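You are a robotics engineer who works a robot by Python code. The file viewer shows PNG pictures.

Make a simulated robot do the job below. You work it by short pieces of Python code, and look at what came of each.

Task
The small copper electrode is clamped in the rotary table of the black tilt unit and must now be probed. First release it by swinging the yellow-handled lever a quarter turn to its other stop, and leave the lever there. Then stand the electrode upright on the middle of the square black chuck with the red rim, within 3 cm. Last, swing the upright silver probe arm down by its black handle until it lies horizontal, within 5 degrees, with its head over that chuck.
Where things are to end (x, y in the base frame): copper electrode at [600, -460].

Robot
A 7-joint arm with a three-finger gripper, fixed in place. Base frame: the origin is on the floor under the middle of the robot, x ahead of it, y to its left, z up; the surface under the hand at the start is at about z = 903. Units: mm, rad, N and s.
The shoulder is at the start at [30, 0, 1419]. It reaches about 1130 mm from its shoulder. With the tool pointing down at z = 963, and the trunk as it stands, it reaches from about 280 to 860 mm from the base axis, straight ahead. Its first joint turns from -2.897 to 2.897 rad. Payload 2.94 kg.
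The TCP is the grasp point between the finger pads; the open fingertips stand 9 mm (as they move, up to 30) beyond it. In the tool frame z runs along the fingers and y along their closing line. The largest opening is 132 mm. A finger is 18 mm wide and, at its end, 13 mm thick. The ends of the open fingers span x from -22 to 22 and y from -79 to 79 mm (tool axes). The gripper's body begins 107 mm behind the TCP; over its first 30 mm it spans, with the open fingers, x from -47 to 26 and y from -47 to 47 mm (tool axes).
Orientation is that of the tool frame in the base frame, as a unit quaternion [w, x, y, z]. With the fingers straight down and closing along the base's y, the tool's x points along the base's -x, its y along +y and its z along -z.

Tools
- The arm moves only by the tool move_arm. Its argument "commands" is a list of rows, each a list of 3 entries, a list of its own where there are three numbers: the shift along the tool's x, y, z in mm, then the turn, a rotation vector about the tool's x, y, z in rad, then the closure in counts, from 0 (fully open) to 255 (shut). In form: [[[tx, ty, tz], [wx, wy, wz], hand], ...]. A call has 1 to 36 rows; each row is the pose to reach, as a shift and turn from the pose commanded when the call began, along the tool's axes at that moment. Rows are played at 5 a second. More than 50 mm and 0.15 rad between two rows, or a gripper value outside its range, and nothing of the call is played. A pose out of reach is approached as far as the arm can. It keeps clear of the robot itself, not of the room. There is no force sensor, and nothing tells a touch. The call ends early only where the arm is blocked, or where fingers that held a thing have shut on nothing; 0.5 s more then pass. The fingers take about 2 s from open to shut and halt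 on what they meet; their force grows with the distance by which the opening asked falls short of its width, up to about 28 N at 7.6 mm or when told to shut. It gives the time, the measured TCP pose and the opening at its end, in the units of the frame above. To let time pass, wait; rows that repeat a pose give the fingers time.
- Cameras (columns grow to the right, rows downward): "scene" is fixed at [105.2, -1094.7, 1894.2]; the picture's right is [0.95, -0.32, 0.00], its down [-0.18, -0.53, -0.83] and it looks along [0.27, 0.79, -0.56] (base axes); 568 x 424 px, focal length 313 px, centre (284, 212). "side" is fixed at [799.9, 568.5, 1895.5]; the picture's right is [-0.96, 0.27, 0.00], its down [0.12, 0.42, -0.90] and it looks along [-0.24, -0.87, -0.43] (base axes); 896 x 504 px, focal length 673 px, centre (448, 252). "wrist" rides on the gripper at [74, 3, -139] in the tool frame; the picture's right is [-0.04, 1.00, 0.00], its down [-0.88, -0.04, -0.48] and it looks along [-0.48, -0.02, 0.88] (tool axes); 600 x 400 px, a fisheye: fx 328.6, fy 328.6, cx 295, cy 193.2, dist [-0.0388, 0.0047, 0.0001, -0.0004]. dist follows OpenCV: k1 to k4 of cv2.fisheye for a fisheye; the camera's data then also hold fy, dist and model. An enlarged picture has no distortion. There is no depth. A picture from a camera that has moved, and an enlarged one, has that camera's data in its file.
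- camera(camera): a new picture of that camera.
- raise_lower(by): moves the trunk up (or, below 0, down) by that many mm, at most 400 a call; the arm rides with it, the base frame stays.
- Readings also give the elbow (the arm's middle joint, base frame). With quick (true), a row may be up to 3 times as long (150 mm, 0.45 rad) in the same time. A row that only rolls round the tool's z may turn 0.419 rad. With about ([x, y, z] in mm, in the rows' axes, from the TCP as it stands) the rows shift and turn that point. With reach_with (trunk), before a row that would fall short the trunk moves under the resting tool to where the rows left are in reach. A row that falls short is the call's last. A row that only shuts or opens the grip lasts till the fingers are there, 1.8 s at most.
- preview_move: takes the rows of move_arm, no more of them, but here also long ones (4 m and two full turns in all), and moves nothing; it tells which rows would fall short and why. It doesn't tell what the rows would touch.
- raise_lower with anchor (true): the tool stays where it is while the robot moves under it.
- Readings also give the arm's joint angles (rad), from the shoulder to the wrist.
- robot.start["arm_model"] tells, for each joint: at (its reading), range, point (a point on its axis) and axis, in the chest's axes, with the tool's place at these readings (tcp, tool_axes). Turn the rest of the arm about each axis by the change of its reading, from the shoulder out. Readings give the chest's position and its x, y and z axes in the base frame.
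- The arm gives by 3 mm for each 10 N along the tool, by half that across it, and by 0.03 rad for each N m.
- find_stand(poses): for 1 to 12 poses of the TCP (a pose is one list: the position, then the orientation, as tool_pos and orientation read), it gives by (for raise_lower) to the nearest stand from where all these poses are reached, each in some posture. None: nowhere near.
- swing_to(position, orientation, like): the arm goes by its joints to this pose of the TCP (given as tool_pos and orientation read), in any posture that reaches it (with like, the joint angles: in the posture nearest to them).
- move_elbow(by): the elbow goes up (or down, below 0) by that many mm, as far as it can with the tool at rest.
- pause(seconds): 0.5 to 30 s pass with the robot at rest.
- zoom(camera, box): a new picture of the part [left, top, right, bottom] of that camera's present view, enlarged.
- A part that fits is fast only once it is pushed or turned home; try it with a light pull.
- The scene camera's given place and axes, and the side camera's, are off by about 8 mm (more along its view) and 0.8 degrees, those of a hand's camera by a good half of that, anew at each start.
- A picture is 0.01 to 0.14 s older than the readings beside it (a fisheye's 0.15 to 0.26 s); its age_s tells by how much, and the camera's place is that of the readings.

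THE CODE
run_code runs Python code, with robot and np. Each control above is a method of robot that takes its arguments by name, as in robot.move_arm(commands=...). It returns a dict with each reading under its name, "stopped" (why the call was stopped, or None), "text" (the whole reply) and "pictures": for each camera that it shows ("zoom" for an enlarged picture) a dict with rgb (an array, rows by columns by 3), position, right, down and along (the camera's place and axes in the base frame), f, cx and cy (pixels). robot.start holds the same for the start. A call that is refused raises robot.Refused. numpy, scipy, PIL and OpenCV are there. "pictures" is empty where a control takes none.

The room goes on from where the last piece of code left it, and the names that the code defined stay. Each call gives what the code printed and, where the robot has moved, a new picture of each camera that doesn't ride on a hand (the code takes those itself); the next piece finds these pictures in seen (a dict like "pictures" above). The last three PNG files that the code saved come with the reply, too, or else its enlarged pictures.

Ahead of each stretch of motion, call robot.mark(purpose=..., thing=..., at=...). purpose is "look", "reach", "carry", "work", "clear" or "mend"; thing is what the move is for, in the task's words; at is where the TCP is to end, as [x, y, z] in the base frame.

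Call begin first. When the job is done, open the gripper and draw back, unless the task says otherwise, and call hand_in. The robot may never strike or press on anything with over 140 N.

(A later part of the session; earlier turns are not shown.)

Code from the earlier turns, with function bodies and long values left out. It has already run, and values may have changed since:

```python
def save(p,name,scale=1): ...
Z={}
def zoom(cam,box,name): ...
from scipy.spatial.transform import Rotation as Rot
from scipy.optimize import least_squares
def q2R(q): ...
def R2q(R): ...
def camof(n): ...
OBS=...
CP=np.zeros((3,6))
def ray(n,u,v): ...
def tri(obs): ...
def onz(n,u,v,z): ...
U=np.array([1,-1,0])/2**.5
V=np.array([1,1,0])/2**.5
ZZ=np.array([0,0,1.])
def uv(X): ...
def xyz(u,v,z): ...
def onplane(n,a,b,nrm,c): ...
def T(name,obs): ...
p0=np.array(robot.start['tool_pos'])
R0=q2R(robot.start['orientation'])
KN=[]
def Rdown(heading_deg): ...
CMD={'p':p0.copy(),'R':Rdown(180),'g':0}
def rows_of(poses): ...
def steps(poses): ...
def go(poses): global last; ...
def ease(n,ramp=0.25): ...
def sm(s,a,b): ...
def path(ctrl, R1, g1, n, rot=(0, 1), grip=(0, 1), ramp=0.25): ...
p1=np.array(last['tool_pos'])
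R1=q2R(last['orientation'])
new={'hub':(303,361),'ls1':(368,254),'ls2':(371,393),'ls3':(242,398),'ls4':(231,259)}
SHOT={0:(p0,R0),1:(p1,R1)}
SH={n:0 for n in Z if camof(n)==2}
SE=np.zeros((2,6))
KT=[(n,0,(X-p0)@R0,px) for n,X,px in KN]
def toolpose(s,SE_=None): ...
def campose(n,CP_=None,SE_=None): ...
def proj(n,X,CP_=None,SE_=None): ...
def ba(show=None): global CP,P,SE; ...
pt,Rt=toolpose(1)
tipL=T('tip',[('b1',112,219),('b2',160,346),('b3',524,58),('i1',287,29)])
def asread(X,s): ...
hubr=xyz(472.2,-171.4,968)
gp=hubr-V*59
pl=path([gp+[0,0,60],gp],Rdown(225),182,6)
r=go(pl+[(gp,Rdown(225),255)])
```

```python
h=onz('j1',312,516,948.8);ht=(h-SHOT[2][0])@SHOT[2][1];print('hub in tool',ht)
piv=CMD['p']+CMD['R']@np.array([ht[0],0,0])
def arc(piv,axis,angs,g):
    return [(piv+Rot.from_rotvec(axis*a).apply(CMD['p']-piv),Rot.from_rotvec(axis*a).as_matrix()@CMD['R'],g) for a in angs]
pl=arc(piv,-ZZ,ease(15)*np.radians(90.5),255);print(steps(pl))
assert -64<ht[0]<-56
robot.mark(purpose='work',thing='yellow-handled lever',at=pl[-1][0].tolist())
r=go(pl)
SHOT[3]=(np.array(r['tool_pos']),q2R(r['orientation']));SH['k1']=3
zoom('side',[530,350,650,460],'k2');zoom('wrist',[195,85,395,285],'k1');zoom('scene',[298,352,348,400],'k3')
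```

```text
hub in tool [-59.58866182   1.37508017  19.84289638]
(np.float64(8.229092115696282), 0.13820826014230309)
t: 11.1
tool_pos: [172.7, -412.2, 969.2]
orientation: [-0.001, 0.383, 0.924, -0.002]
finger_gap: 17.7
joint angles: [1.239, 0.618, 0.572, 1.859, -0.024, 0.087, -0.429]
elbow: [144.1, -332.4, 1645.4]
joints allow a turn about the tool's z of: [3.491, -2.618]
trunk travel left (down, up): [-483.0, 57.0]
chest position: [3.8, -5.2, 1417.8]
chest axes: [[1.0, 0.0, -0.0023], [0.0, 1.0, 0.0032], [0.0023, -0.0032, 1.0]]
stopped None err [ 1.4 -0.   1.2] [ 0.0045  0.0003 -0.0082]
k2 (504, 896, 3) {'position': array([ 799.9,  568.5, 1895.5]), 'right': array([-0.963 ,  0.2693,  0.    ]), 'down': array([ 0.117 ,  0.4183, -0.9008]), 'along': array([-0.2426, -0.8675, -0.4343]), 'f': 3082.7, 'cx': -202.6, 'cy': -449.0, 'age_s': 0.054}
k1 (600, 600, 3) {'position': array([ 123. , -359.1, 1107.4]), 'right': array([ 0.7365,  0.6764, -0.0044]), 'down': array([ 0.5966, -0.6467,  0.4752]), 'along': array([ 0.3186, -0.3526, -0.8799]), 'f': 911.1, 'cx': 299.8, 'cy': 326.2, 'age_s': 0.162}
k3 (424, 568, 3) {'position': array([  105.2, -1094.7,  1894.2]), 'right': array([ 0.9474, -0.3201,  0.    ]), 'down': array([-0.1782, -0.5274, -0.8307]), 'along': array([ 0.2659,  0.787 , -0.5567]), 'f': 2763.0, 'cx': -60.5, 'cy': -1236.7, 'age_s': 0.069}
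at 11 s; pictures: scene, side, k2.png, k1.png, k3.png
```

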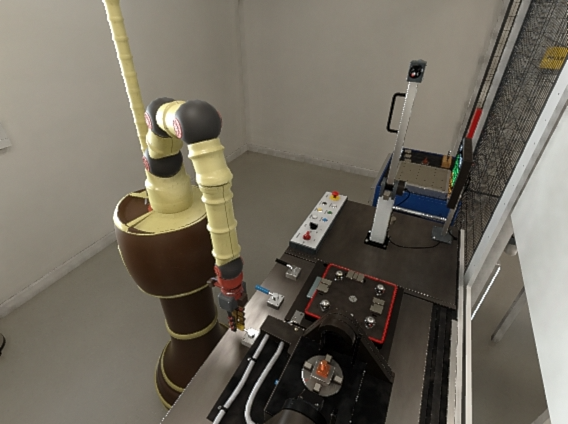

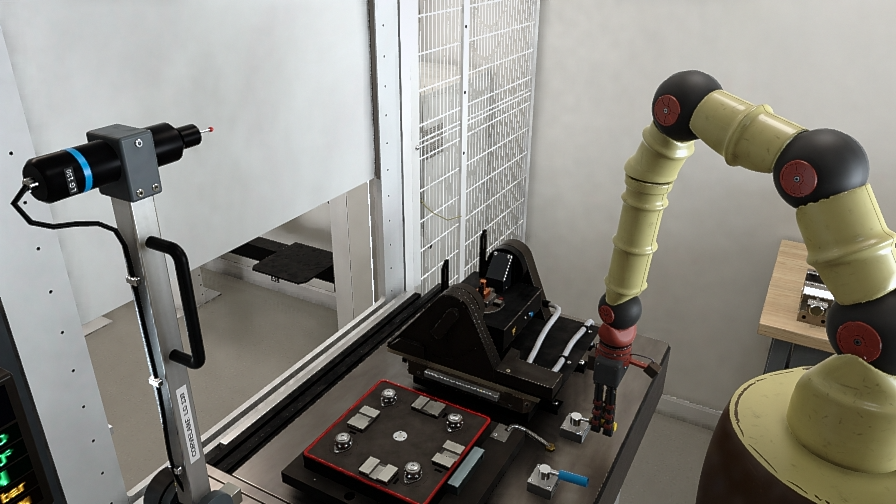

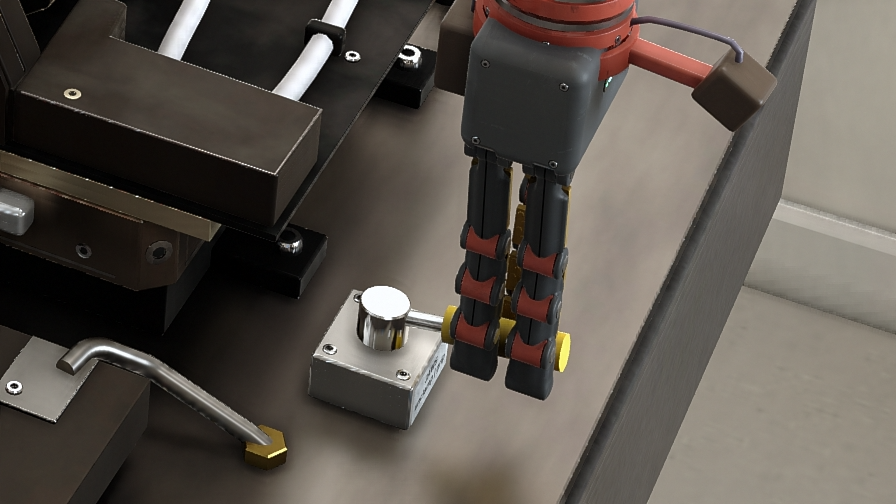

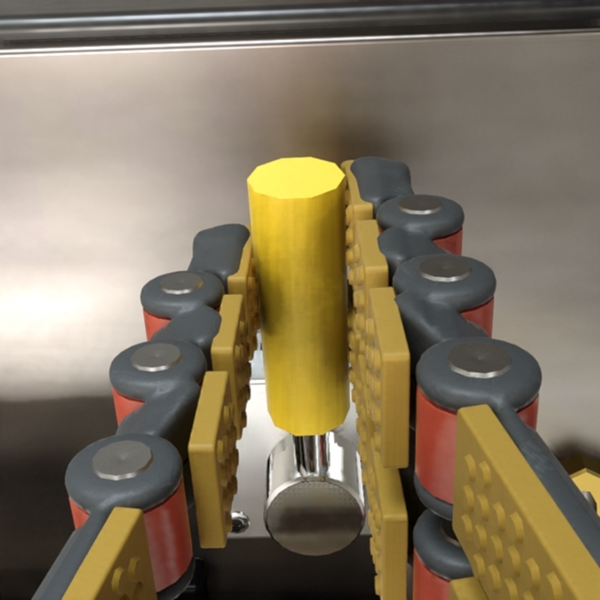

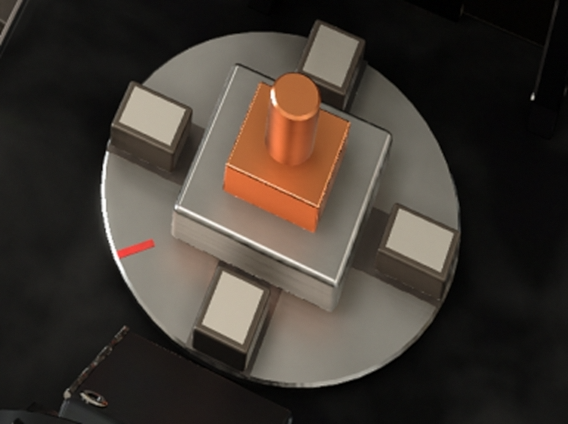

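```python
t_=T('lever tip',[('k1',297,177),('k2',563,352)]);d_=uv(t_-P['hub']);print('lever angle',np.degrees(np.arctan2(-d_[0],-d_[1])))
Re=Rdown(135)
s=CMD['p'].copy();hovE=xyz(757.3,-277.8,1222)
robot.mark(purpose='clear',thing='yellow-handled lever',at=s.tolist())
go([(s,CMD['R'],168)])
pl=path([s+[0,0,170],s+[0,0,330],xyz(740,-280,1380),hovE],Re,168,19)
print(steps(pl));print([uv(p[0]).round().tolist() for p in pl])
pv=robot.preview_move(commands=rows_of(pl))['text'];print(pv)
assert 'every row' in pv
robot.mark(purpose='reach',thing='copper electrode',at=xyz(757.3,-277.8,1144).tolist())
r=go(pl)
SHOT[4]=(np.array(r['tool_pos']),q2R(r['orientation']));SH['l1']=4
zoom('side',[430,190,570,330],'l2');zoom('wrist',[215,95,375,255],'l1');zoom('side',[520,395,640,504],'l3')
print(proj('l1',P['pin']))
```

```text
lever tip [ 155.1 -394.1  956.7] uv [ 388.3 -169.   956.7] [0.4, 0.4]
lever angle 91.22466385700623
t: 12.1
tool_pos: [172.3, -411.9, 969.5]
orientation: [-0.002, 0.386, 0.922, -0.001]
finger_gap: 45.6
joint angles: [1.239, 0.644, 0.525, 1.888, -0.03, 0.08, -0.417]
elbow: [147.1, -336.3, 1649.5]
joints allow a turn about the tool's z of: [3.491, -2.618]
trunk travel left (down, up): [-483.0, 57.0]
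chest position: [3.4, -5.2, 1417.9]
chest axes: [[1.0, 0.0, -0.002], [0.0, 1.0, 0.0032], [0.002, -0.0032, 1.0]]
stopped None err [1.  0.3 1.5] [ 0.0034  0.0029 -0.0012]
(np.float64(42.85484735648212), 0.0009028015770103133)
[[413.0, -170.0, 972.0], [413.0, -170.0, 984.0], [413.0, -170.0, 1008.0], [414.0, -171.0, 1044.0], [419.0, -172.0, 1086.0], [428.0, -176.0, 1127.0], [444.0, -181.0, 1167.0], [466.0, -188.0, 1203.0], [494.0, -197.0, 1234.0], [526.0, -208.0, 1260.0], [562.0, -219.0, 1280.0], [601.0, -232.0, 1293.0], [641.0, -245.0, 1300.0], [682.0, -258.0, 1297.0], [720.0, -269.0, 1283.0], [745.0, -276.0, 1259.0], [754.0, -278.0, 1237.0], [757.0, -278.0, 1226.0], [757.0, -278.0, 1222.0]]
every row is in reach
t: 16.5
tool_pos: [341.0, -733.3, 1223.1]
orientation: [0.001, 0.383, 0.924, 0.0]
finger_gap: 45.6
joint angles: [1.171, 0.962, 0.045, 0.995, 0.002, 1.133, -0.387]
elbow: [185.2, -364.9, 1632.0]
joints allow a turn about the tool's z of: [3.316, -2.618]
trunk travel left (down, up): [-483.0, 57.0]
chest position: [4.2, -6.3, 1418.8]
chest axes: [[1.0, 0.0, -0.0031], [0.0, 1.0, 0.0052], [0.0031, -0.0052, 1.0]]
stopped None err [ 1.9 -1.4  1.1] [-0.0008 -0.0018  0.0005]
l2 (504, 896, 3) {'position': array([ 799.9,  568.5, 1895.5]), 'right': array([-0.963 ,  0.2693,  0.    ]), 'down': array([ 0.117 ,  0.4183, -0.9008]), 'along': array([-0.2426, -0.8675, -0.4343]), 'f': 2422.2, 'cx': 260.8, 'cy': 223.2, 'age_s': 0.043}
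l1 (600, 600, 3) {'position': array([ 291.1, -679.5, 1362. ]), 'right': array([0.7377, 0.6751, 0.0029]), 'down': array([ 0.5924, -0.6494,  0.4767]), 'along': array([ 0.3238, -0.3499, -0.8791]), 'f': 1163.8, 'cx': 299.8, 'cy': 370.8, 'age_s': 0.185}
l3 (504, 896, 3) {'position': array([ 799.9,  568.5, 1895.5]), 'right': array([-0.963 ,  0.2693,  0.    ]), 'down': array([ 0.117 ,  0.4183, -0.9008]), 'along': array([-0.2426, -0.8675, -0.4343]), 'f': 3111.0, 'cx': -162.3, 'cy': -661.2, 'age_s': 0.043}
[291.81613759 189.47174138]
at 17 s; pictures: scene, side, l2.png, l1.png, l3.png
```

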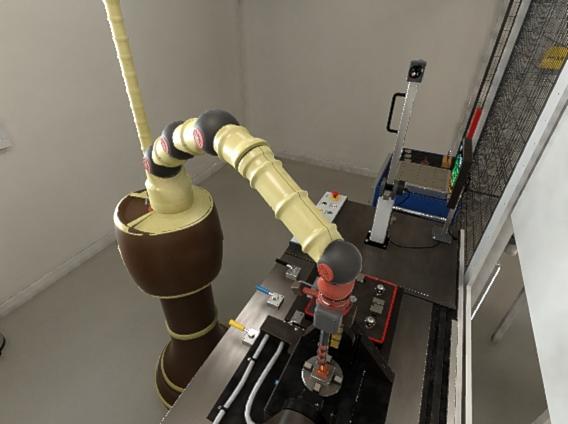

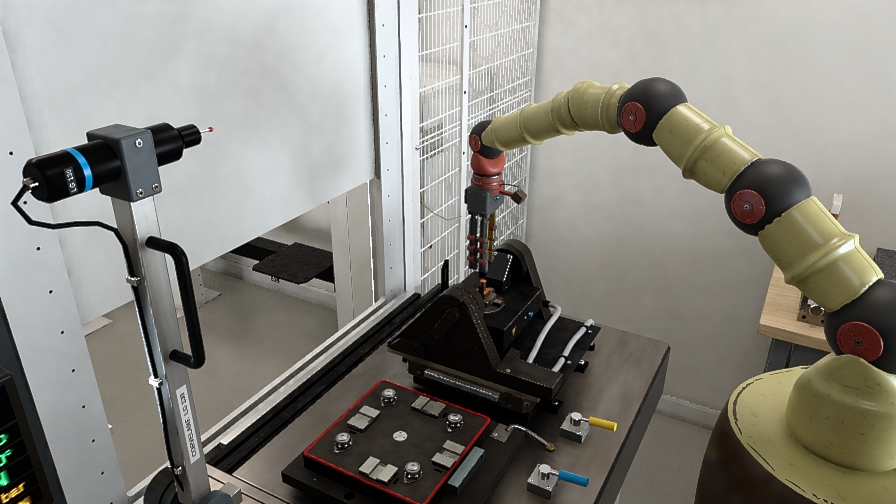

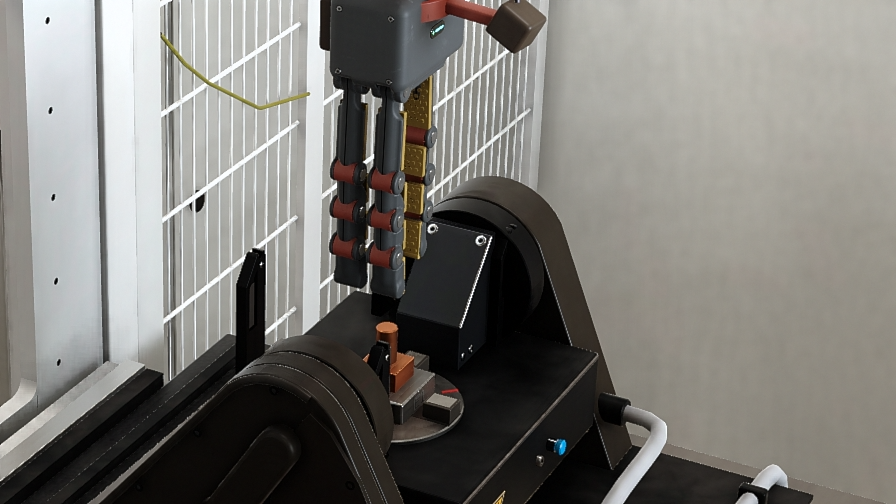

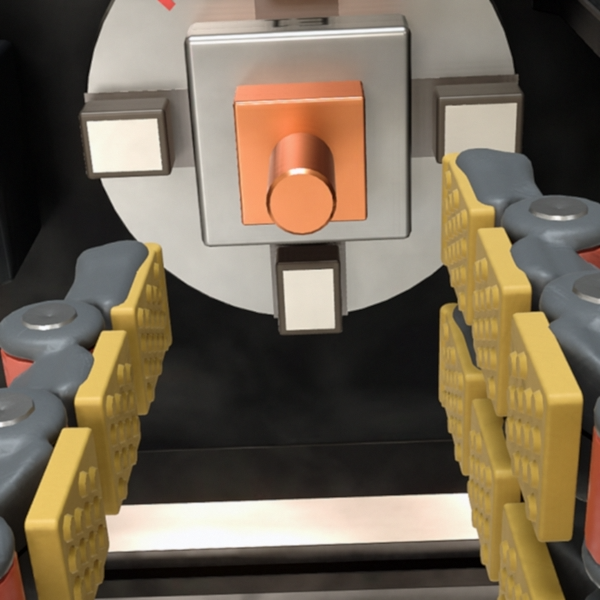

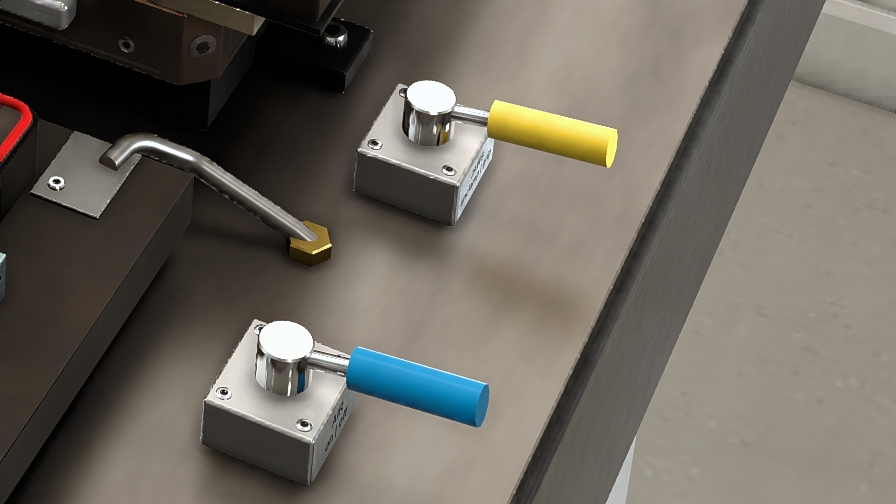

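```python
OBS['pin'].append(('l1',302,203))
OBS['cu1']=[('d1',265,268),('d2',226,166),('d3',433,213),('l1',234,100)]
OBS['cu2']=[('d1',337,326),('d2',261,84),('d3',383,264),('l1',364,96)]
OBS['cu3']=[('d1',295,391),('d2',349,121),('l1',367,219)]
OBS['cu4']=[('d1',221,331),('d2',320,205),('l1',243,224)]
OBS['cub']=[('d1',278,262),('d2',224,191),('d3',431,265),('l1',238,85)]
OBS['hub']+= [('j1',312,516),('k1',315,516)]
ba(['hub','cc','pin','cu1','cu2','cu3','cu4','cub','rm1','ball','sb1'])
cu=np.mean([P['cu%d'%i] for i in (1,2,3,4)],0)
pt,Rt=toolpose(4)
print('cu top in tool',((cu-pt)@Rt).round(1),'bottom',((P['cub']-pt)@Rt).round(1),'table',((P['rm1']-pt)@Rt).round(1))
for px,x in [((159,245),9),((171,340),-9),((444,156),22),((441,307),-4)]:
    X=onplane('l1',*px,Rt[:,0],pt@Rt[:,0]+x);print('tip',((X-pt)@Rt).round(1))
for t in [(-9,-22.8,30),(9,-22.8,30),(-22,35,30),(22,35,30)]: print(t,proj('l2',pt+Rt@np.array(t)).round(1))
print(uv(pt),uv(SHOT[4][0]),uv(CMD['p']))
zoom('side',[462,255,522,305],'l4');zoom('scene',[298,335,348,385],'l5')
for n in('l4','l5'):
    for t in [(-9,-22.8,30),(9,-22.8,30),(-22,22.8,30),(22,22.8,30),(-22,35,30),(22,35,30)]: print(n,t,proj(n,pt+Rt@np.array(t)).round(1))
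```

```text
[[-2.312   0.9395 -3.654  -0.0156  0.0108 -0.0033]
 [ 1.8528  1.9385 -2.8498 -0.0036  0.0051 -0.0076]
 [ 1.4417 -2.6015 -6.5141  0.0023 -0.0024 -0.0005]]
[[-0.0338 -0.5194 -0.208  -0.0005  0.0011 -0.0003]
 [ 1.9801 -0.0228  0.4204  0.0004 -0.0007 -0.0004]
 [ 0.7757  0.5098  0.7911  0.0002 -0.0002 -0.    ]
 [-0.4363 -0.6407  0.117  -0.0001  0.     -0.0002]
 [-1.6988  0.298  -1.0958 -0.0006  0.0006  0.0019]]
hub [ 214.9 -454.8  947.7] [ 473.6 -169.6  947.7] [[0.3, -0.2], [-0.0, -0.1], [0.0, 0.1], [-0.3, -0.2], [-0.0, 0.2], [-0.1, 0.0]]
cc [ 600.2 -458.4  977.2] [748.5 100.3 977.2] [[-0.8, 0.7], [-1.0, -0.1], [-0.0, 0.2]]
pin [ 340.5 -732.2 1149.7] [ 758.5 -277.  1149.7] [[0.2, 0.3], [0.6, 0.6], [0.3, -0.6], [0.2, -0.7]]
cu1 [ 321.1 -732.1 1124.5] [ 744.7 -290.7 1124.5] [[-0.9, 0.2], [-0.1, -0.7], [0.8, 1.3], [-0.1, 0.8]]
cu2 [ 340.2 -713.1 1124.3] [ 744.9 -263.7 1124.3] [[-0.1, 0.7], [-1.2, -0.5], [-1.3, 0.2], [-1.0, -0.3]]
cu3 [ 359.8 -731.9 1124.8] [ 772.  -263.1 1124.8] [[-0.8, -0.7], [0.4, 0.1], [0.9, -0.4]]
cu4 [ 340.4 -751.1 1125.3] [ 771.8 -290.4 1125.3] [[-0.5, 1.9], [-2.8, 0.4], [0.4, -0.1]]
cub [ 321.3 -732.3 1110.9] [ 745.  -290.6 1110.9] [[2.1, -0.4], [-0.3, -0.1], [-0.6, -0.3], [-0.6, 0.5]]
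rm1 [ 300.3 -732.5 1095.3] [ 730.3 -305.6 1095.3] [[-0.0, -0.3], [0.2, -0.1], [-0.1, 0.0]]
ball [ 853.2 -207.3 1686.8] [ 749.8  456.7 1686.8] [[0.7, -1.2], [0.3, 0.5]]
sb1 [ 880.  -161.3 1201.2] [ 736.3  508.2 1201.2] [[-1.3, -0.4], [-0.5, -0.5], [-0.4, -0.1]]
cu top in tool [ 0.1  1.4 97.3] bottom [ 13.4 -12.2 111. ] table [ 28.2 -27.2 126.7]
tip [  9.  -21.2  30.3]
tip [ -9.  -21.2  32.2]
tip [22.  24.1 29.5]
tip [-4.  24.1 30.4]
(-9, -22.8, 30) [393.7 250.9]
(9, -22.8, 30) [418.7 257.3]
(-22, 35, 30) [334.6 281.6]
(22, 35, 30) [397.1 298. ]
[ 758.2 -278.4 1222. ] [ 759.6 -277.4 1223.1] [ 757.3 -277.8 1222. ]
l4 (504, 896, 3) {'position': array([ 799.9,  568.5, 1895.5]), 'right': array([-0.963 ,  0.2693,  0.    ]), 'down': array([ 0.117 ,  0.4183, -0.9008]), 'along': array([-0.2426, -0.8675, -0.4343]), 'f': 6782.0, 'cx': 4.5, 'cy': -30.2, 'age_s': 0.043}
l5 (424, 568, 3) {'position': array([  105.2, -1094.7,  1894.2]), 'right': array([ 0.9474, -0.3201,  0.    ]), 'down': array([-0.1782, -0.5274, -0.8307]), 'along': array([ 0.2659,  0.787 , -0.5567]), 'f': 2652.5, 'cx': -46.7, 'cy': -1043.0, 'age_s': 0.058}
l4 (-9, -22.8, 30) [376.7  47.4]
l4 (9, -22.8, 30) [446.7  65.2]
l4 (-22, 22.8, 30) [236.2 112.1]
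l4 (22, 22.8, 30) [410.1 157.4]
l4 (-22, 35, 30) [211.2 133.4]
l4 (22, 35, 30) [386.  179.3]
l5 (-9, -22.8, 30) [308.2 241.7]
l5 (9, -22.8, 30) [246.6 214. ]
l5 (-22, 22.8, 30) [405.1 122.2]
l5 (22, 22.8, 30) [260.1  60.4]
l5 (-22, 35, 30) [418.2  86.9]
l5 (22, 35, 30) [274.6  26.6]
at 17 s; pictures: l4.png, l5.png
```

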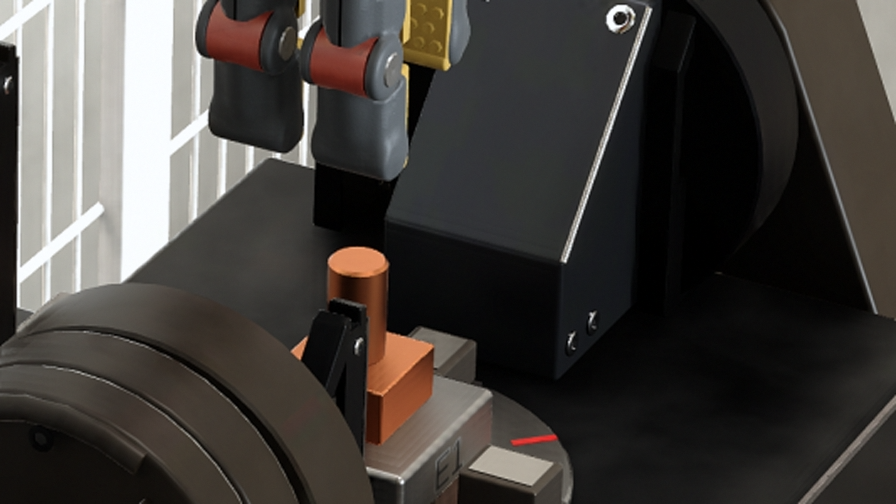

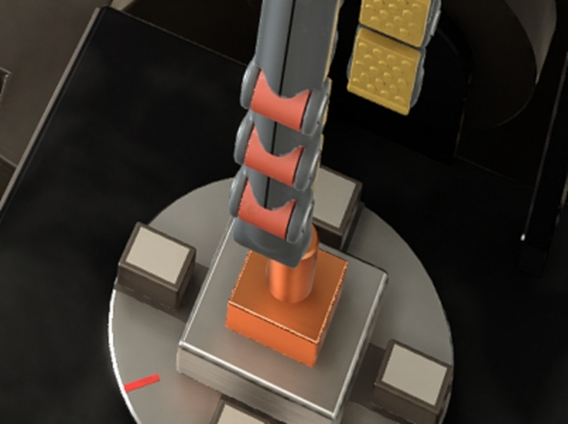

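```python
gE=CMD['p']+V*0.6-ZZ*78
pl=path([gE],Re,168,6)
robot.mark(purpose='reach',thing='copper electrode',at=gE.tolist())
r=go(pl+[(gE,Re,255)])
SHOT[5]=(np.array(r['tool_pos']),q2R(r['orientation']));SH['m1']=5
zoom('side',[462,268,522,318],'m2');zoom('wrist',[215,95,375,255],'m1');zoom('scene',[298,352,348,400],'m3')
```

```text
t: 19.4
tool_pos: [340.1, -732.6, 1144.8]
orientation: [-0.002, 0.383, 0.924, 0.001]
finger_gap: 28.0
joint angles: [1.171, 1.033, 0.089, 0.983, 0.0, 1.033, -0.386]
elbow: [188.3, -381.1, 1592.0]
joints allow a turn about the tool's z of: [3.316, -2.618]
trunk travel left (down, up): [-483.0, 57.0]
chest position: [4.4, -6.4, 1418.8]
chest axes: [[1.0, 0.0, -0.0032], [0.0, 1.0, 0.0053], [0.0032, -0.0053, 1.0]]
stopped None err [ 0.6 -1.1  0.8] [-0.0003  0.0045  0.0005]
m2 (504, 896, 3) {'position': array([ 799.9,  568.5, 1895.5]), 'right': array([-0.963 ,  0.2693,  0.    ]), 'down': array([ 0.117 ,  0.4183, -0.9008]), 'along': array([-0.2426, -0.8675, -0.4343]), 'f': 6782.0, 'cx': 4.5, 'cy': -161.3, 'age_s': 0.079}
m1 (600, 600, 3) {'position': array([ 291.9, -678.4, 1283.7]), 'right': array([0.7358, 0.6771, 0.0012]), 'down': array([ 0.5959, -0.6485,  0.4737]), 'along': array([ 0.3216, -0.3478, -0.8807]), 'f': 1163.8, 'cx': 299.8, 'cy': 370.8, 'age_s': 0.188}
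m3 (424, 568, 3) {'position': array([  105.2, -1094.7,  1894.2]), 'right': array([ 0.9474, -0.3201,  0.    ]), 'down': array([-0.1782, -0.5274, -0.8307]), 'along': array([ 0.2659,  0.787 , -0.5567]), 'f': 2763.0, 'cx': -60.5, 'cy': -1236.7, 'age_s': 0.095}
at 19 s; pictures: scene, side, m2.png, m1.png, m3.png
```

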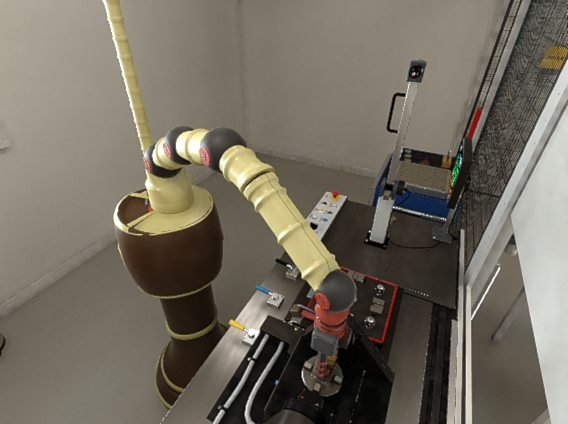

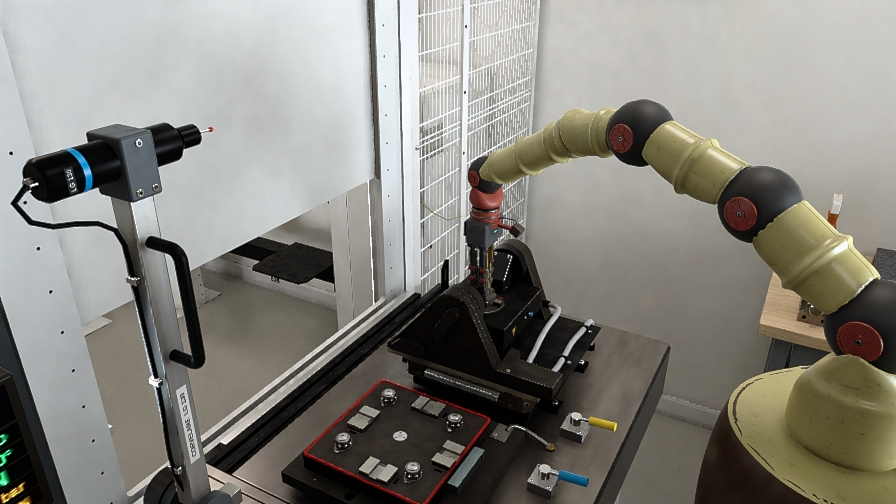

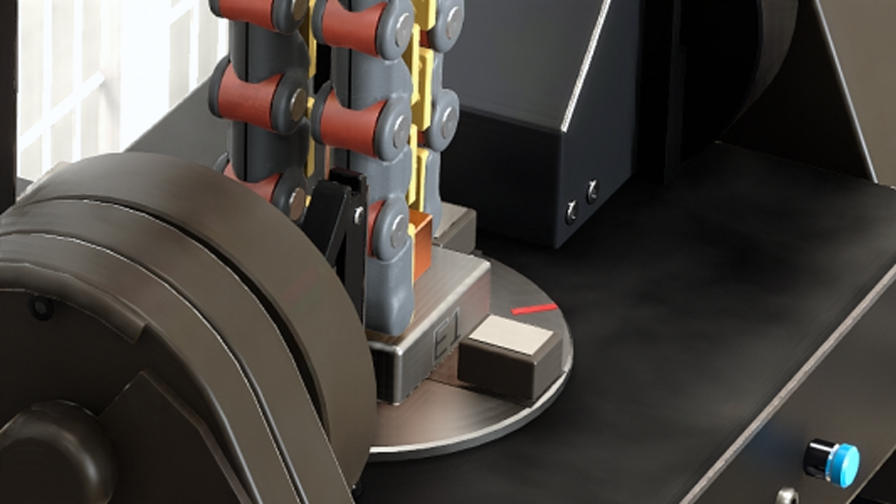

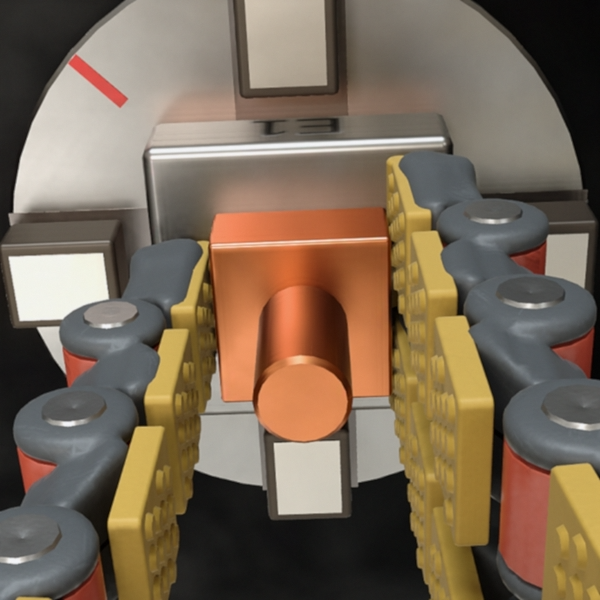

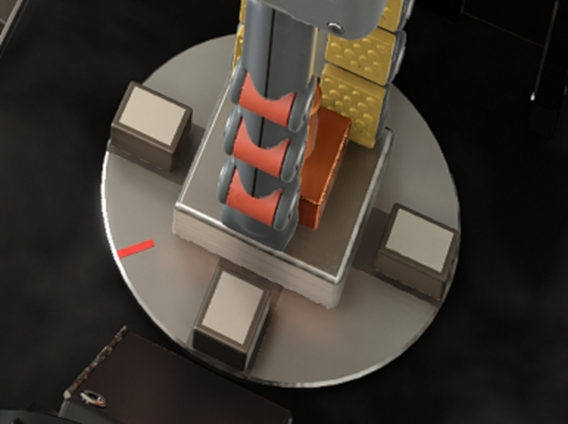

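```python
s=CMD['p'].copy();e=np.array([600,-458.8,1062.])
pl=path([s+[0,0,100],s+[0,0,190],s+[0,0,270],e+[0,0,340],e+[0,0,150],e],Re,255,22)
print(steps(pl));print([uv(p[0]).round().tolist() for p in pl])
for p_,_,_ in pl:
    a=uv(p_)
    if a[1]+25>-228 and a[1]-25<-110: assert a[2]-49>1228,a
pv=robot.preview_move(commands=rows_of(pl))['text'];print(pv)
assert 'every row' in pv
robot.mark(purpose='carry',thing='copper electrode',at=[600.,-459.,1026.])
r=go(pl)
SHOT[6]=(np.array(r['tool_pos']),q2R(r['orientation']));SH['n1']=6;SH['n3']=6
zoom('side',[360,385,440,450],'n2');zoom('wrist',[215,95,375,255],'n1');zoom('wrist',[130,10,460,340],'n3')
```

```text
(np.float64(42.30962004810365), 0.0)
[[757.0, -277.0, 1147.0], [757.0, -277.0, 1157.0], [757.0, -277.0, 1176.0], [757.0, -277.0, 1207.0], [757.0, -273.0, 1245.0], [757.0, -261.0, 1286.0], [756.0, -235.0, 1319.0], [756.0, -198.0, 1339.0], [754.0, -156.0, 1347.0], [754.0, -114.0, 1346.0], [753.0, -73.0, 1338.0], [752.0, -33.0, 1323.0], [751.0, 3.0, 1301.0], [750.0, 35.0, 1273.0], [750.0, 61.0, 1240.0], [749.0, 80.0, 1202.0], [749.0, 92.0, 1162.0], [749.0, 98.0, 1124.0], [749.0, 100.0, 1094.0], [749.0, 100.0, 1075.0], [749.0, 100.0, 1065.0], [749.0, 100.0, 1062.0]]
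every row is in reach
t: 24.1
tool_pos: [601.3, -459.0, 1063.8]
orientation: [-0.001, 0.383, 0.924, 0.001]
finger_gap: 28.0
joint angles: [0.679, 0.93, 0.257, 1.168, 0.003, 0.784, 0.105]
elbow: [341.9, -252.5, 1599.3]
joints allow a turn about the tool's z of: [2.793, -2.967]
trunk travel left (down, up): [-483.0, 57.0]
chest position: [8.9, -3.8, 1418.0]
chest axes: [[1.0, 0.0, -0.0058], [0.0, 1.0, 0.0034], [0.0058, -0.0034, 1.0]]
stopped None err [ 1.3 -0.2  1.8] [-0.0011  0.0026  0.0005]
n2 (504, 896, 3) {'position': array([ 799.9,  568.5, 1895.5]), 'right': array([-0.963 ,  0.2693,  0.    ]), 'down': array([ 0.117 ,  0.4183, -0.9008]), 'along': array([-0.2426, -0.8675, -0.4343]), 'f': 5217.0, 'cx': 820.2, 'cy': -1031.3, 'age_s': 0.051}
n1 (600, 600, 3) {'position': array([ 552. , -405.9, 1202.7]), 'right': array([0.7369, 0.676 , 0.0017]), 'down': array([ 0.5955, -0.6503,  0.4717]), 'along': array([ 0.32  , -0.3466, -0.8818]), 'f': 1163.8, 'cx': 299.8, 'cy': 370.8, 'age_s': 0.16}
n3 (600, 600, 3) {'position': array([ 552. , -405.9, 1202.7]), 'right': array([0.7369, 0.676 , 0.0017]), 'down': array([ 0.5955, -0.6503,  0.4717]), 'along': array([ 0.32  , -0.3466, -0.8818]), 'f': 465.7, 'cx': 299.8, 'cy': 340.2, 'age_s': 0.16}
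at 24 s; pictures: scene, side, n2.png, n1.png, n3.png
```

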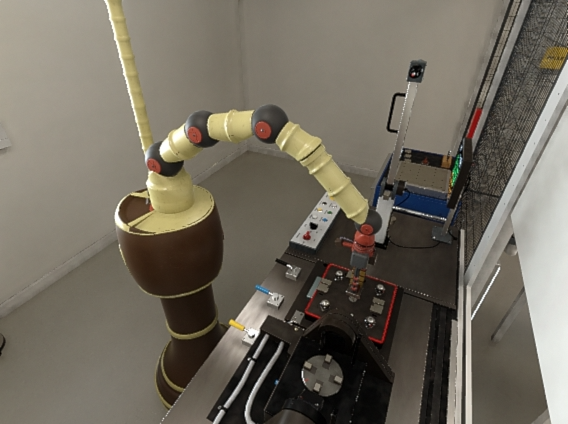

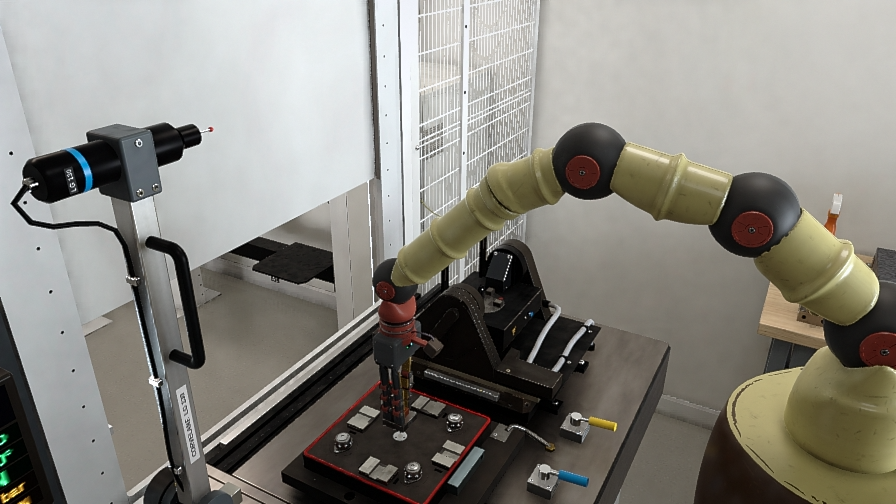

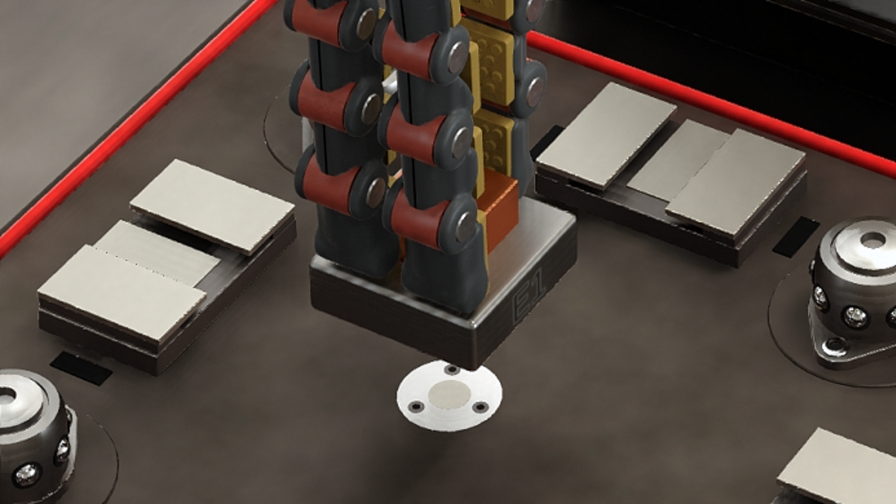

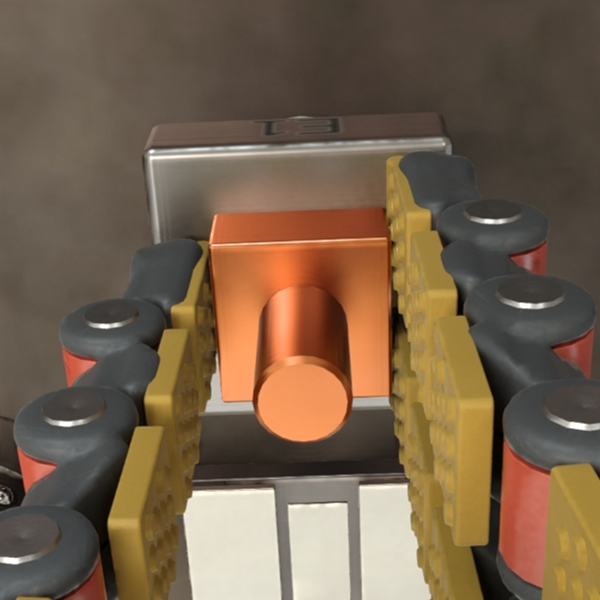

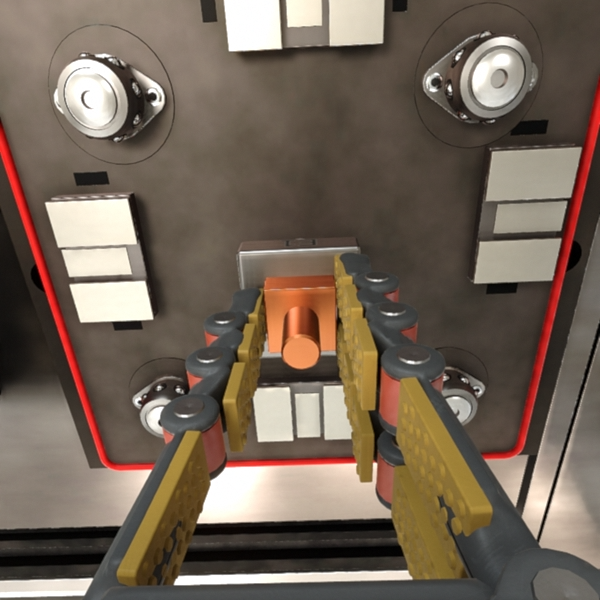

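```python
OBS['st1'].append(('n3',87,100));OBS['st2'].append(('n3',500,77))
ba(['hub','cc','st1','st2','pin','rm1','ball','sb1','sb2','pb1','pb2','pb3'])
pt,Rt=toolpose(6)
print('chuck centre in tool',((P['cc']-pt)@Rt).round(1)); p4,R4=toolpose(4); print('bottom in tool',((P['rm1']-p4)@R4)[2]-78)
c=uv(pt)
print('corner bottom',uv(onplane('n2',476,372,U,c[0]-24.3)),uv(onplane('n2',476,372,V,c[1]+25)))
print('before',uv(onplane('m2',397,405,U,758.3-24.3)),uv(onplane('m2',397,405,V,-277.8+25)))
```

```text
[[-2.3689  0.8999 -4.2967 -0.0156  0.0113 -0.004 ]
 [ 1.5226  1.9652 -4.2354 -0.0036  0.0049 -0.0068]
 [ 1.5233 -2.6991 -6.5821  0.0019 -0.0029 -0.0002]]
[[ 0.1113 -0.4499  0.0089 -0.0003  0.0007  0.0002]
 [ 2.4469 -0.1864  0.2486  0.0003 -0.0007 -0.0004]
 [ 1.0915  0.1743  0.7088  0.0001 -0.0002 -0.0001]
 [-0.087  -0.2538  0.1027 -0.     -0.     -0.0001]
 [-1.0809  0.135  -1.0877 -0.0007  0.0004  0.0019]
 [ 0.      0.     -0.      0.     -0.     -0.    ]
 [-1.8731  0.2269 -0.0087 -0.      0.0003 -0.001 ]]
hub [ 215.6 -454.8  947.1] [ 474.1 -169.1  947.1] [[0.3, -0.2], [-0.0, -0.1], [0.1, 0.1], [-0.3, -0.2], [-0.1, 0.1], [-0.0, 0.0]]
cc [ 601.3 -458.5  976.9] [749.3 101.  976.9] [[-0.8, 0.7], [-1.0, -0.1], [0.0, 0.2]]
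st1 [ 488.  -458.4 1003.4] [ 669.2   20.9 1003.4] [[0.0, -0.5], [2.3, 0.0], [-0.3, -0.1], [-0.1, -0.4]]
st2 [ 600.5 -345.4 1002.9] [ 668.8  180.4 1002.9] [[0.8, 0.4], [0.2, 0.4], [0.5, -0.1], [-0.1, 0.2]]
pin [ 341.1 -732.4 1149.4] [ 759.1 -276.7 1149.4] [[0.2, 0.3], [0.6, 0.6], [0.3, -0.6], [0.2, -0.7]]
rm1 [ 301.  -732.8 1094.9] [ 731.  -305.3 1094.9] [[-0.0, -0.3], [0.2, -0.1], [-0.1, 0.0]]
ball [ 854.  -206.9 1687.3] [ 750.2  457.5 1687.3] [[0.7, -1.2], [0.3, 0.5]]
sb1 [ 881.3 -161.  1201.3] [ 737.   509.3 1201.3] [[-1.3, -0.4], [-0.4, -0.5], [-0.4, -0.1]]
sb2 [ 897.8 -177.9 1201.5] [ 760.6  509.  1201.5] [[-0.3, 1.1], [0.8, -0.1], [-0.2, -0.3]]
pb1 [ 877.2 -121.9  916.3] [706.5 534.1 916.3] [[-0.3, 0.2], [-0.0, 0.4]]
pb2 [ 937.5 -183.4  917. ] [792.6 533.2 917. ] [[-0.1, 0.0], [-0.0, 0.1]]
pb3 [930.8 -66.5 917.6] [705.2 611.1 917.6] [[-0.1, 0.1], [-0.0, 0.1]]
chuck centre in tool [-1.3  1.4 86.9]
bottom in tool 49.096699903805344
corner bottom [ 724.   125.7 1014.1] [ 724.8  124.5 1012.9]
before [ 734.  -250.  1096.7] [ 735.3 -252.8 1094.9]
at 24 s; pictures: none, as the robot has not moved
```

```python
e=CMD['p']-ZZ*37.3+np.array([0.5,0,0])
pl=path([e],Re,255,5,ramp=0.45)
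robot.mark(purpose='carry',thing='copper electrode',at=e.tolist())
r=go(pl)
robot.mark(purpose='clear',thing='copper electrode',at=e.tolist())
r=go([(e,Re,150)])
SHOT[7]=(np.array(r['tool_pos']),q2R(r['orientation']));SH['o1']=7
zoom('side',[360,385,440,450],'o2');zoom('wrist',[215,95,375,255],'o1');zoom('scene',[374,172,414,204],'o3')
```

```text
t: 25.3
tool_pos: [601.4, -460.2, 1027.1]
orientation: [-0.002, 0.383, 0.924, 0.001]
finger_gap: 28.0
joint angles: [0.679, 0.988, 0.265, 1.131, 0.003, 0.754, 0.105]
elbow: [350.2, -260.8, 1574.1]
joints allow a turn about the tool's z of: [2.793, -2.967]
trunk travel left (down, up): [-483.0, 57.0]
chest position: [8.9, -3.8, 1418.1]
chest axes: [[1.0, 0.0, -0.0059], [0.0, 1.0, 0.0034], [0.0059, -0.0034, 1.0]]
stopped None err [ 0.9 -1.4  2.4] [-0.0003  0.0045  0.0005]
t: 26.3
tool_pos: [600.4, -459.4, 1025.3]
orientation: [-0.003, 0.383, 0.924, 0.001]
finger_gap: 54.5
joint angles: [0.679, 0.993, 0.265, 1.126, 0.003, 0.756, 0.105]
elbow: [352.3, -259.9, 1572.3]
joints allow a turn about the tool's z of: [2.793, -2.967]
trunk travel left (down, up): [-483.0, 57.0]
chest position: [8.5, -3.4, 1418.0]
chest axes: [[1.0, 0.0, -0.0055], [0.0, 1.0, 0.0031], [0.0055, -0.0031, 1.0]]
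stopped None err [-0.1 -0.6  0.6] [0.0004 0.0063 0.0005]
o2 (504, 896, 3) {'position': array([ 799.9,  568.5, 1895.5]), 'right': array([-0.963 ,  0.2693,  0.    ]), 'down': array([ 0.117 ,  0.4183, -0.9008]), 'along': array([-0.2426, -0.8675, -0.4343]), 'f': 5217.0, 'cx': 820.2, 'cy': -1031.3, 'age_s': 0.054}
o1 (600, 600, 3) {'position': array([ 552.2, -405.4, 1164.6]), 'right': array([0.7366, 0.6764, 0.0002]), 'down': array([ 0.5972, -0.6503,  0.4697]), 'along': array([ 0.3177, -0.3458, -0.8828]), 'f': 1163.8, 'cx': 299.8, 'cy': 370.8, 'age_s': 0.162}
o3 (424, 568, 3) {'position': array([  105.2, -1094.7,  1894.2]), 'right': array([ 0.9474, -0.3201,  0.    ]), 'down': array([-0.1782, -0.5274, -0.8307]), 'along': array([ 0.2659,  0.787 , -0.5567]), 'f': 4144.5, 'cx': -1173.5, 'cy': 530.0, 'age_s': 0.069}
at 26 s; pictures: scene, side, o2.png, o1.png, o3.png
```

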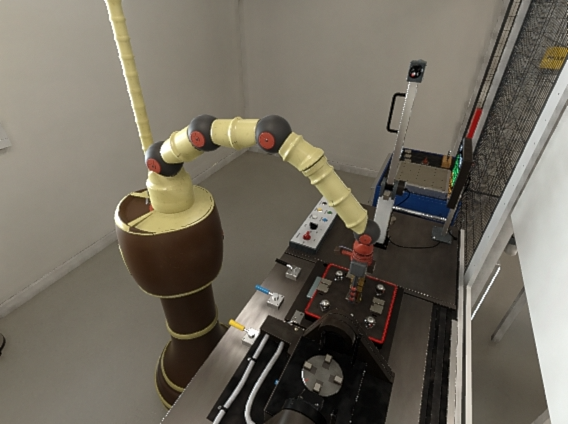

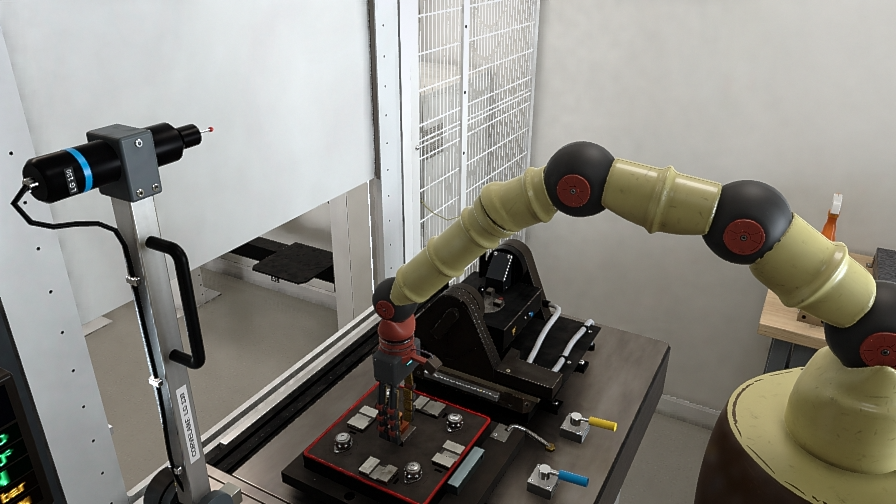

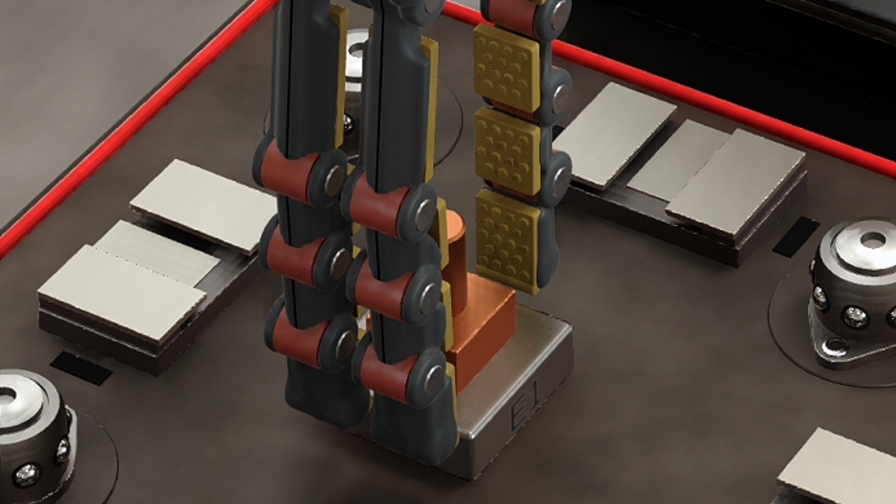

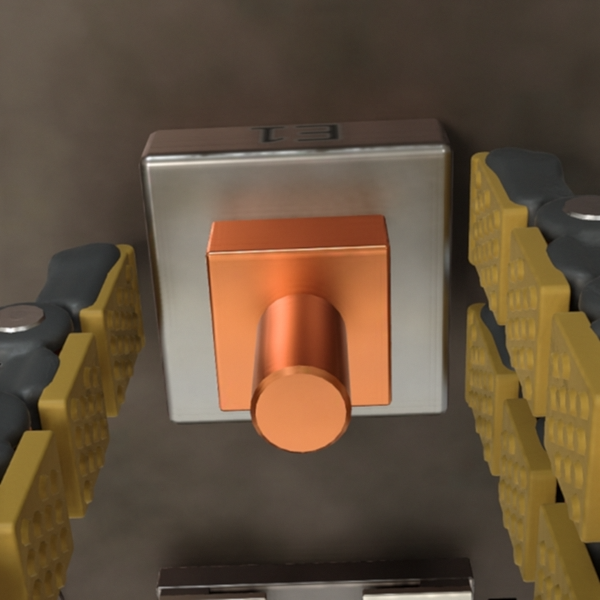

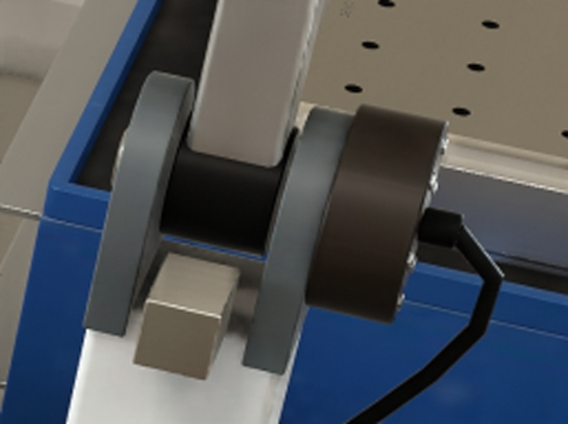

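```python
T('hinge screw',[('e6',301,307),('o3',120,157)])
print('encoder centre',uv(onplane('o3',425,228,V,572)))
ht_=T('handle top corner',[('e1',447,108),('e2',226,187)])
hb_=T('handle bottom corner',[('e1',502,438),('e2',194,352)])
T('handle top root',[('e1',356,78),('e2',279,189)])
T('handle bottom root',[('e1',427,414),('e2',240,362)])
def plane(n,a,b):
    o,d1=ray(n,*a);_,d2=ray(n,*b);m=np.cross(d1,d2);return m,m@o
m,c=plane('e2',(220,205),(194,335))
for px in [(455,150),(502,410)]: print('bar',uv(onplane('e1',*px,m,c)))
AM=robot.start['arm_model'];AX=np.array(AM['axis']);PT=np.array(AM['point']);AT=np.array(AM['at']);RG=np.array(AM['range'])
def fk(q,chest=np.array([6,-3,1418.])):
    R=np.eye(3);t=np.zeros(3);pts=[]
    for i in range(7):
        pts.append(R@PT[i]+t+chest)
        Ri=Rot.from_rotvec(AX[i]*(q[i]-AT[i])).as_matrix();t=t+R@(PT[i]-Ri@PT[i]);R=R@Ri
    return R@np.array(AM['tcp'])+t+chest,R@np.array(AM['tool_axes']).T,np.array(pts)
qn=np.array(last['joint angles']);print(fk(qn)[0],last['tool_pos'])
def ik(p,R,q0,chest=np.array([6,-3,1418.])):
    def f(q):
        a,b,_=fk(q,chest);return np.r_[a-p,300*Rot.from_matrix(R.T@b).as_rotvec(),2*(q-q0)]
    s=least_squares(f,np.clip(q0,RG[:,0]+1e-3,RG[:,1]-1e-3),bounds=(RG[:,0],RG[:,1]));return s.x,np.linalg.norm(s.fun[:6])
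def frame(z,x):
    z=z/np.linalg.norm(z);x=x-z*(x@z);x/=np.linalg.norm(x);return np.stack([x,np.cross(z,x),z],1)
HG=xyz(749,571.5,1216.5)
def sim(poses,q,every=2):
    for i,(p_,R_,_) in enumerate(poses):
        q,e_=ik(p_,R_,q)
        if i%every==0 or i==len(poses)-1: print(uv(p_).round(),q.round(2),round(e_,1),'wrist',uv(fk(q)[2][5]).round())
    return q
Rh=frame(U,-ZZ)
pre=xyz(610,570,1530);s=CMD['p'].copy()
pl=path([s+[0,0,200],xyz(640,200,1450),xyz(540,570,1530),pre],Rh,165,22,rot=(.1,.95));print(steps(pl))
q=sim(pl,qn)
g=xyz(676,570,1530)
sw=[(HG+Rot.from_rotvec(U*a).apply(g-HG),Rot.from_rotvec(U*a).as_matrix()@Rh,255) for a in np.radians(np.arange(0,91,10))]
print('swing');q=sim(sw,q,1)
print('back');sim([(sw[-1][0]-U*d,sw[-1][1],0) for d in (30,60,90,120)],q,1)
```

```text
hinge screw [ 910.  -100.7 1215.7] uv [ 714.7  572.3 1215.7] [0.5, 0.5]
encoder centre [ 812.8  572.  1214.2]
handle top corner [ 892.9  -90.8 1594.8] uv [ 695.6  567.2 1594.8] [0.5, 0.5]
handle bottom corner [ 895.   -90.1 1459.4] uv [ 696.6  569.2 1459.4] [0.1, 0.1]
handle top root [ 923.7 -116.3 1597.7] uv [ 735.4  570.9 1597.7] [1.1, 1.1]
handle bottom root [ 923.2 -116.5 1457.1] uv [ 735.2  570.4 1457.1] [0.7, 0.7]
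bar [ 693.3  569.1 1580.5]
bar [ 693.7  569.3 1473. ]
[ 599.92405222 -457.45154944 1033.09355308] [600.4, -459.4, 1025.3]
(np.float64(46.302621702364085), 0.16507581497101242)
[ 749.  100. 1028.] [ 0.68  1.01  0.26  1.11 -0.    0.76  0.11] 0.0 wrist [ 749.  100. 1296.]
[ 748.  101. 1060.] [ 0.68  0.95  0.26  1.14 -0.    0.79  0.11] 0.0 wrist [ 748.  101. 1328.]
[ 738.  112. 1134.] [ 0.66  0.82  0.24  1.23 -0.    0.84  0.13] 0.0 wrist [ 735.  112. 1402.]
[ 717.  142. 1219.] [ 0.6   0.6   0.27  1.41 -0.04  0.72  0.21] 0.0 wrist [ 678.  142. 1484.]
[ 691.  188. 1294.] [ 0.5   0.34  0.33  1.61 -0.24  0.48  0.48] 0.0 wrist [ 586.  188. 1541.]
[ 663.  247. 1360.] [ 0.33 -0.02  0.7   1.57 -0.94  0.36  1.25] 0.1 wrist [ 486.  247. 1562.]
[ 635.  316. 1416.] [ 0.13 -0.33  1.15  1.37 -1.53  0.56  1.9 ] 0.0 wrist [ 404.  316. 1550.]
[ 611.  392. 1462.] [-0.06 -0.34  1.29  1.23 -1.8   0.84  2.17] 0.0 wrist [ 351.  392. 1526.]
[ 593.  475. 1500.] [-0.2  -0.19  1.28  1.06 -1.87  1.06  2.22] 0.0 wrist [ 325.  475. 1513.]
[ 590.  545. 1524.] [-0.27 -0.    1.19  0.9  -1.84  1.12  2.14] 0.0 wrist [ 322.  545. 1524.]
[ 606.  570. 1530.] [-0.26  0.09  1.13  0.83 -1.83  1.11  2.1 ] 0.0 wrist [ 338.  570. 1530.]
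[ 610.  570. 1530.] [-0.26  0.1   1.12  0.82 -1.83  1.1   2.1 ] 0.0 wrist [ 342.  570. 1530.]
swing
[ 676.  570. 1530.] [-0.17  0.23  1.05  0.73 -1.85  1.02  2.08] 0.0 wrist [ 408.  570. 1530.]
[ 676.  516. 1525.] [-0.12  0.06  1.18  0.8  -1.91  0.99  2.32] 0.0 wrist [ 408.  516. 1525.]
[ 676.  463. 1511.] [-0.07 -0.08  1.31  0.87 -1.98  0.96  2.57] 0.0 wrist [ 408.  463. 1511.]
[ 676.  414. 1487.] [-0.01 -0.21  1.43  0.92 -2.06  0.94  2.83] 0.0 wrist [ 408.  413. 1487.]
[ 676.  369. 1456.] [ 0.05 -0.35  1.66  0.83 -2.08  0.89  3.  ] 6.4 wrist [ 408.  373. 1461.]
[ 676.  330. 1417.] [ 0.07 -0.36  1.66  0.84 -1.93  0.85  3.  ] 53.8 wrist [ 416.  362. 1467.]
[ 676.  299. 1372.] [ 0.11 -0.36  1.66  0.82 -1.79  0.78  3.  ] 99.2 wrist [ 431.  348. 1471.]
[ 676.  276. 1322.] [ 0.17 -0.34  1.66  0.79 -1.64  0.68  3.  ] 141.3 wrist [ 454.  328. 1469.]
[ 676.  262. 1270.] [ 0.24 -0.29  1.66  0.75 -1.48  0.55  3.  ] 178.8 wrist [ 483.  303. 1459.]
[ 676.  258. 1215.] [ 0.32 -0.21  1.66  0.7  -1.32  0.39  3.  ] 210.1 wrist [ 514.  271. 1435.]
back
[ 646.  258. 1215.] [ 0.3  -0.34  1.66  0.85 -1.31  0.37  3.  ] 217.6 wrist [ 482.  262. 1448.]
[ 616.  258. 1215.] [ 0.29 -0.47  1.66  1.   -1.3   0.37  3.  ] 223.9 wrist [ 448.  253. 1460.]
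[ 586.  258. 1215.] [ 0.27 -0.6   1.66  1.14 -1.29  0.36  3.  ] 229.1 wrist [ 413.  242. 1470.]
[ 556.  258. 1215.] [ 0.25 -0.75  1.66  1.29 -1.29  0.35  3.  ] 233.1 wrist [ 374.  229. 1480.]
at 26 s; pictures: none, as the robot has not moved
```

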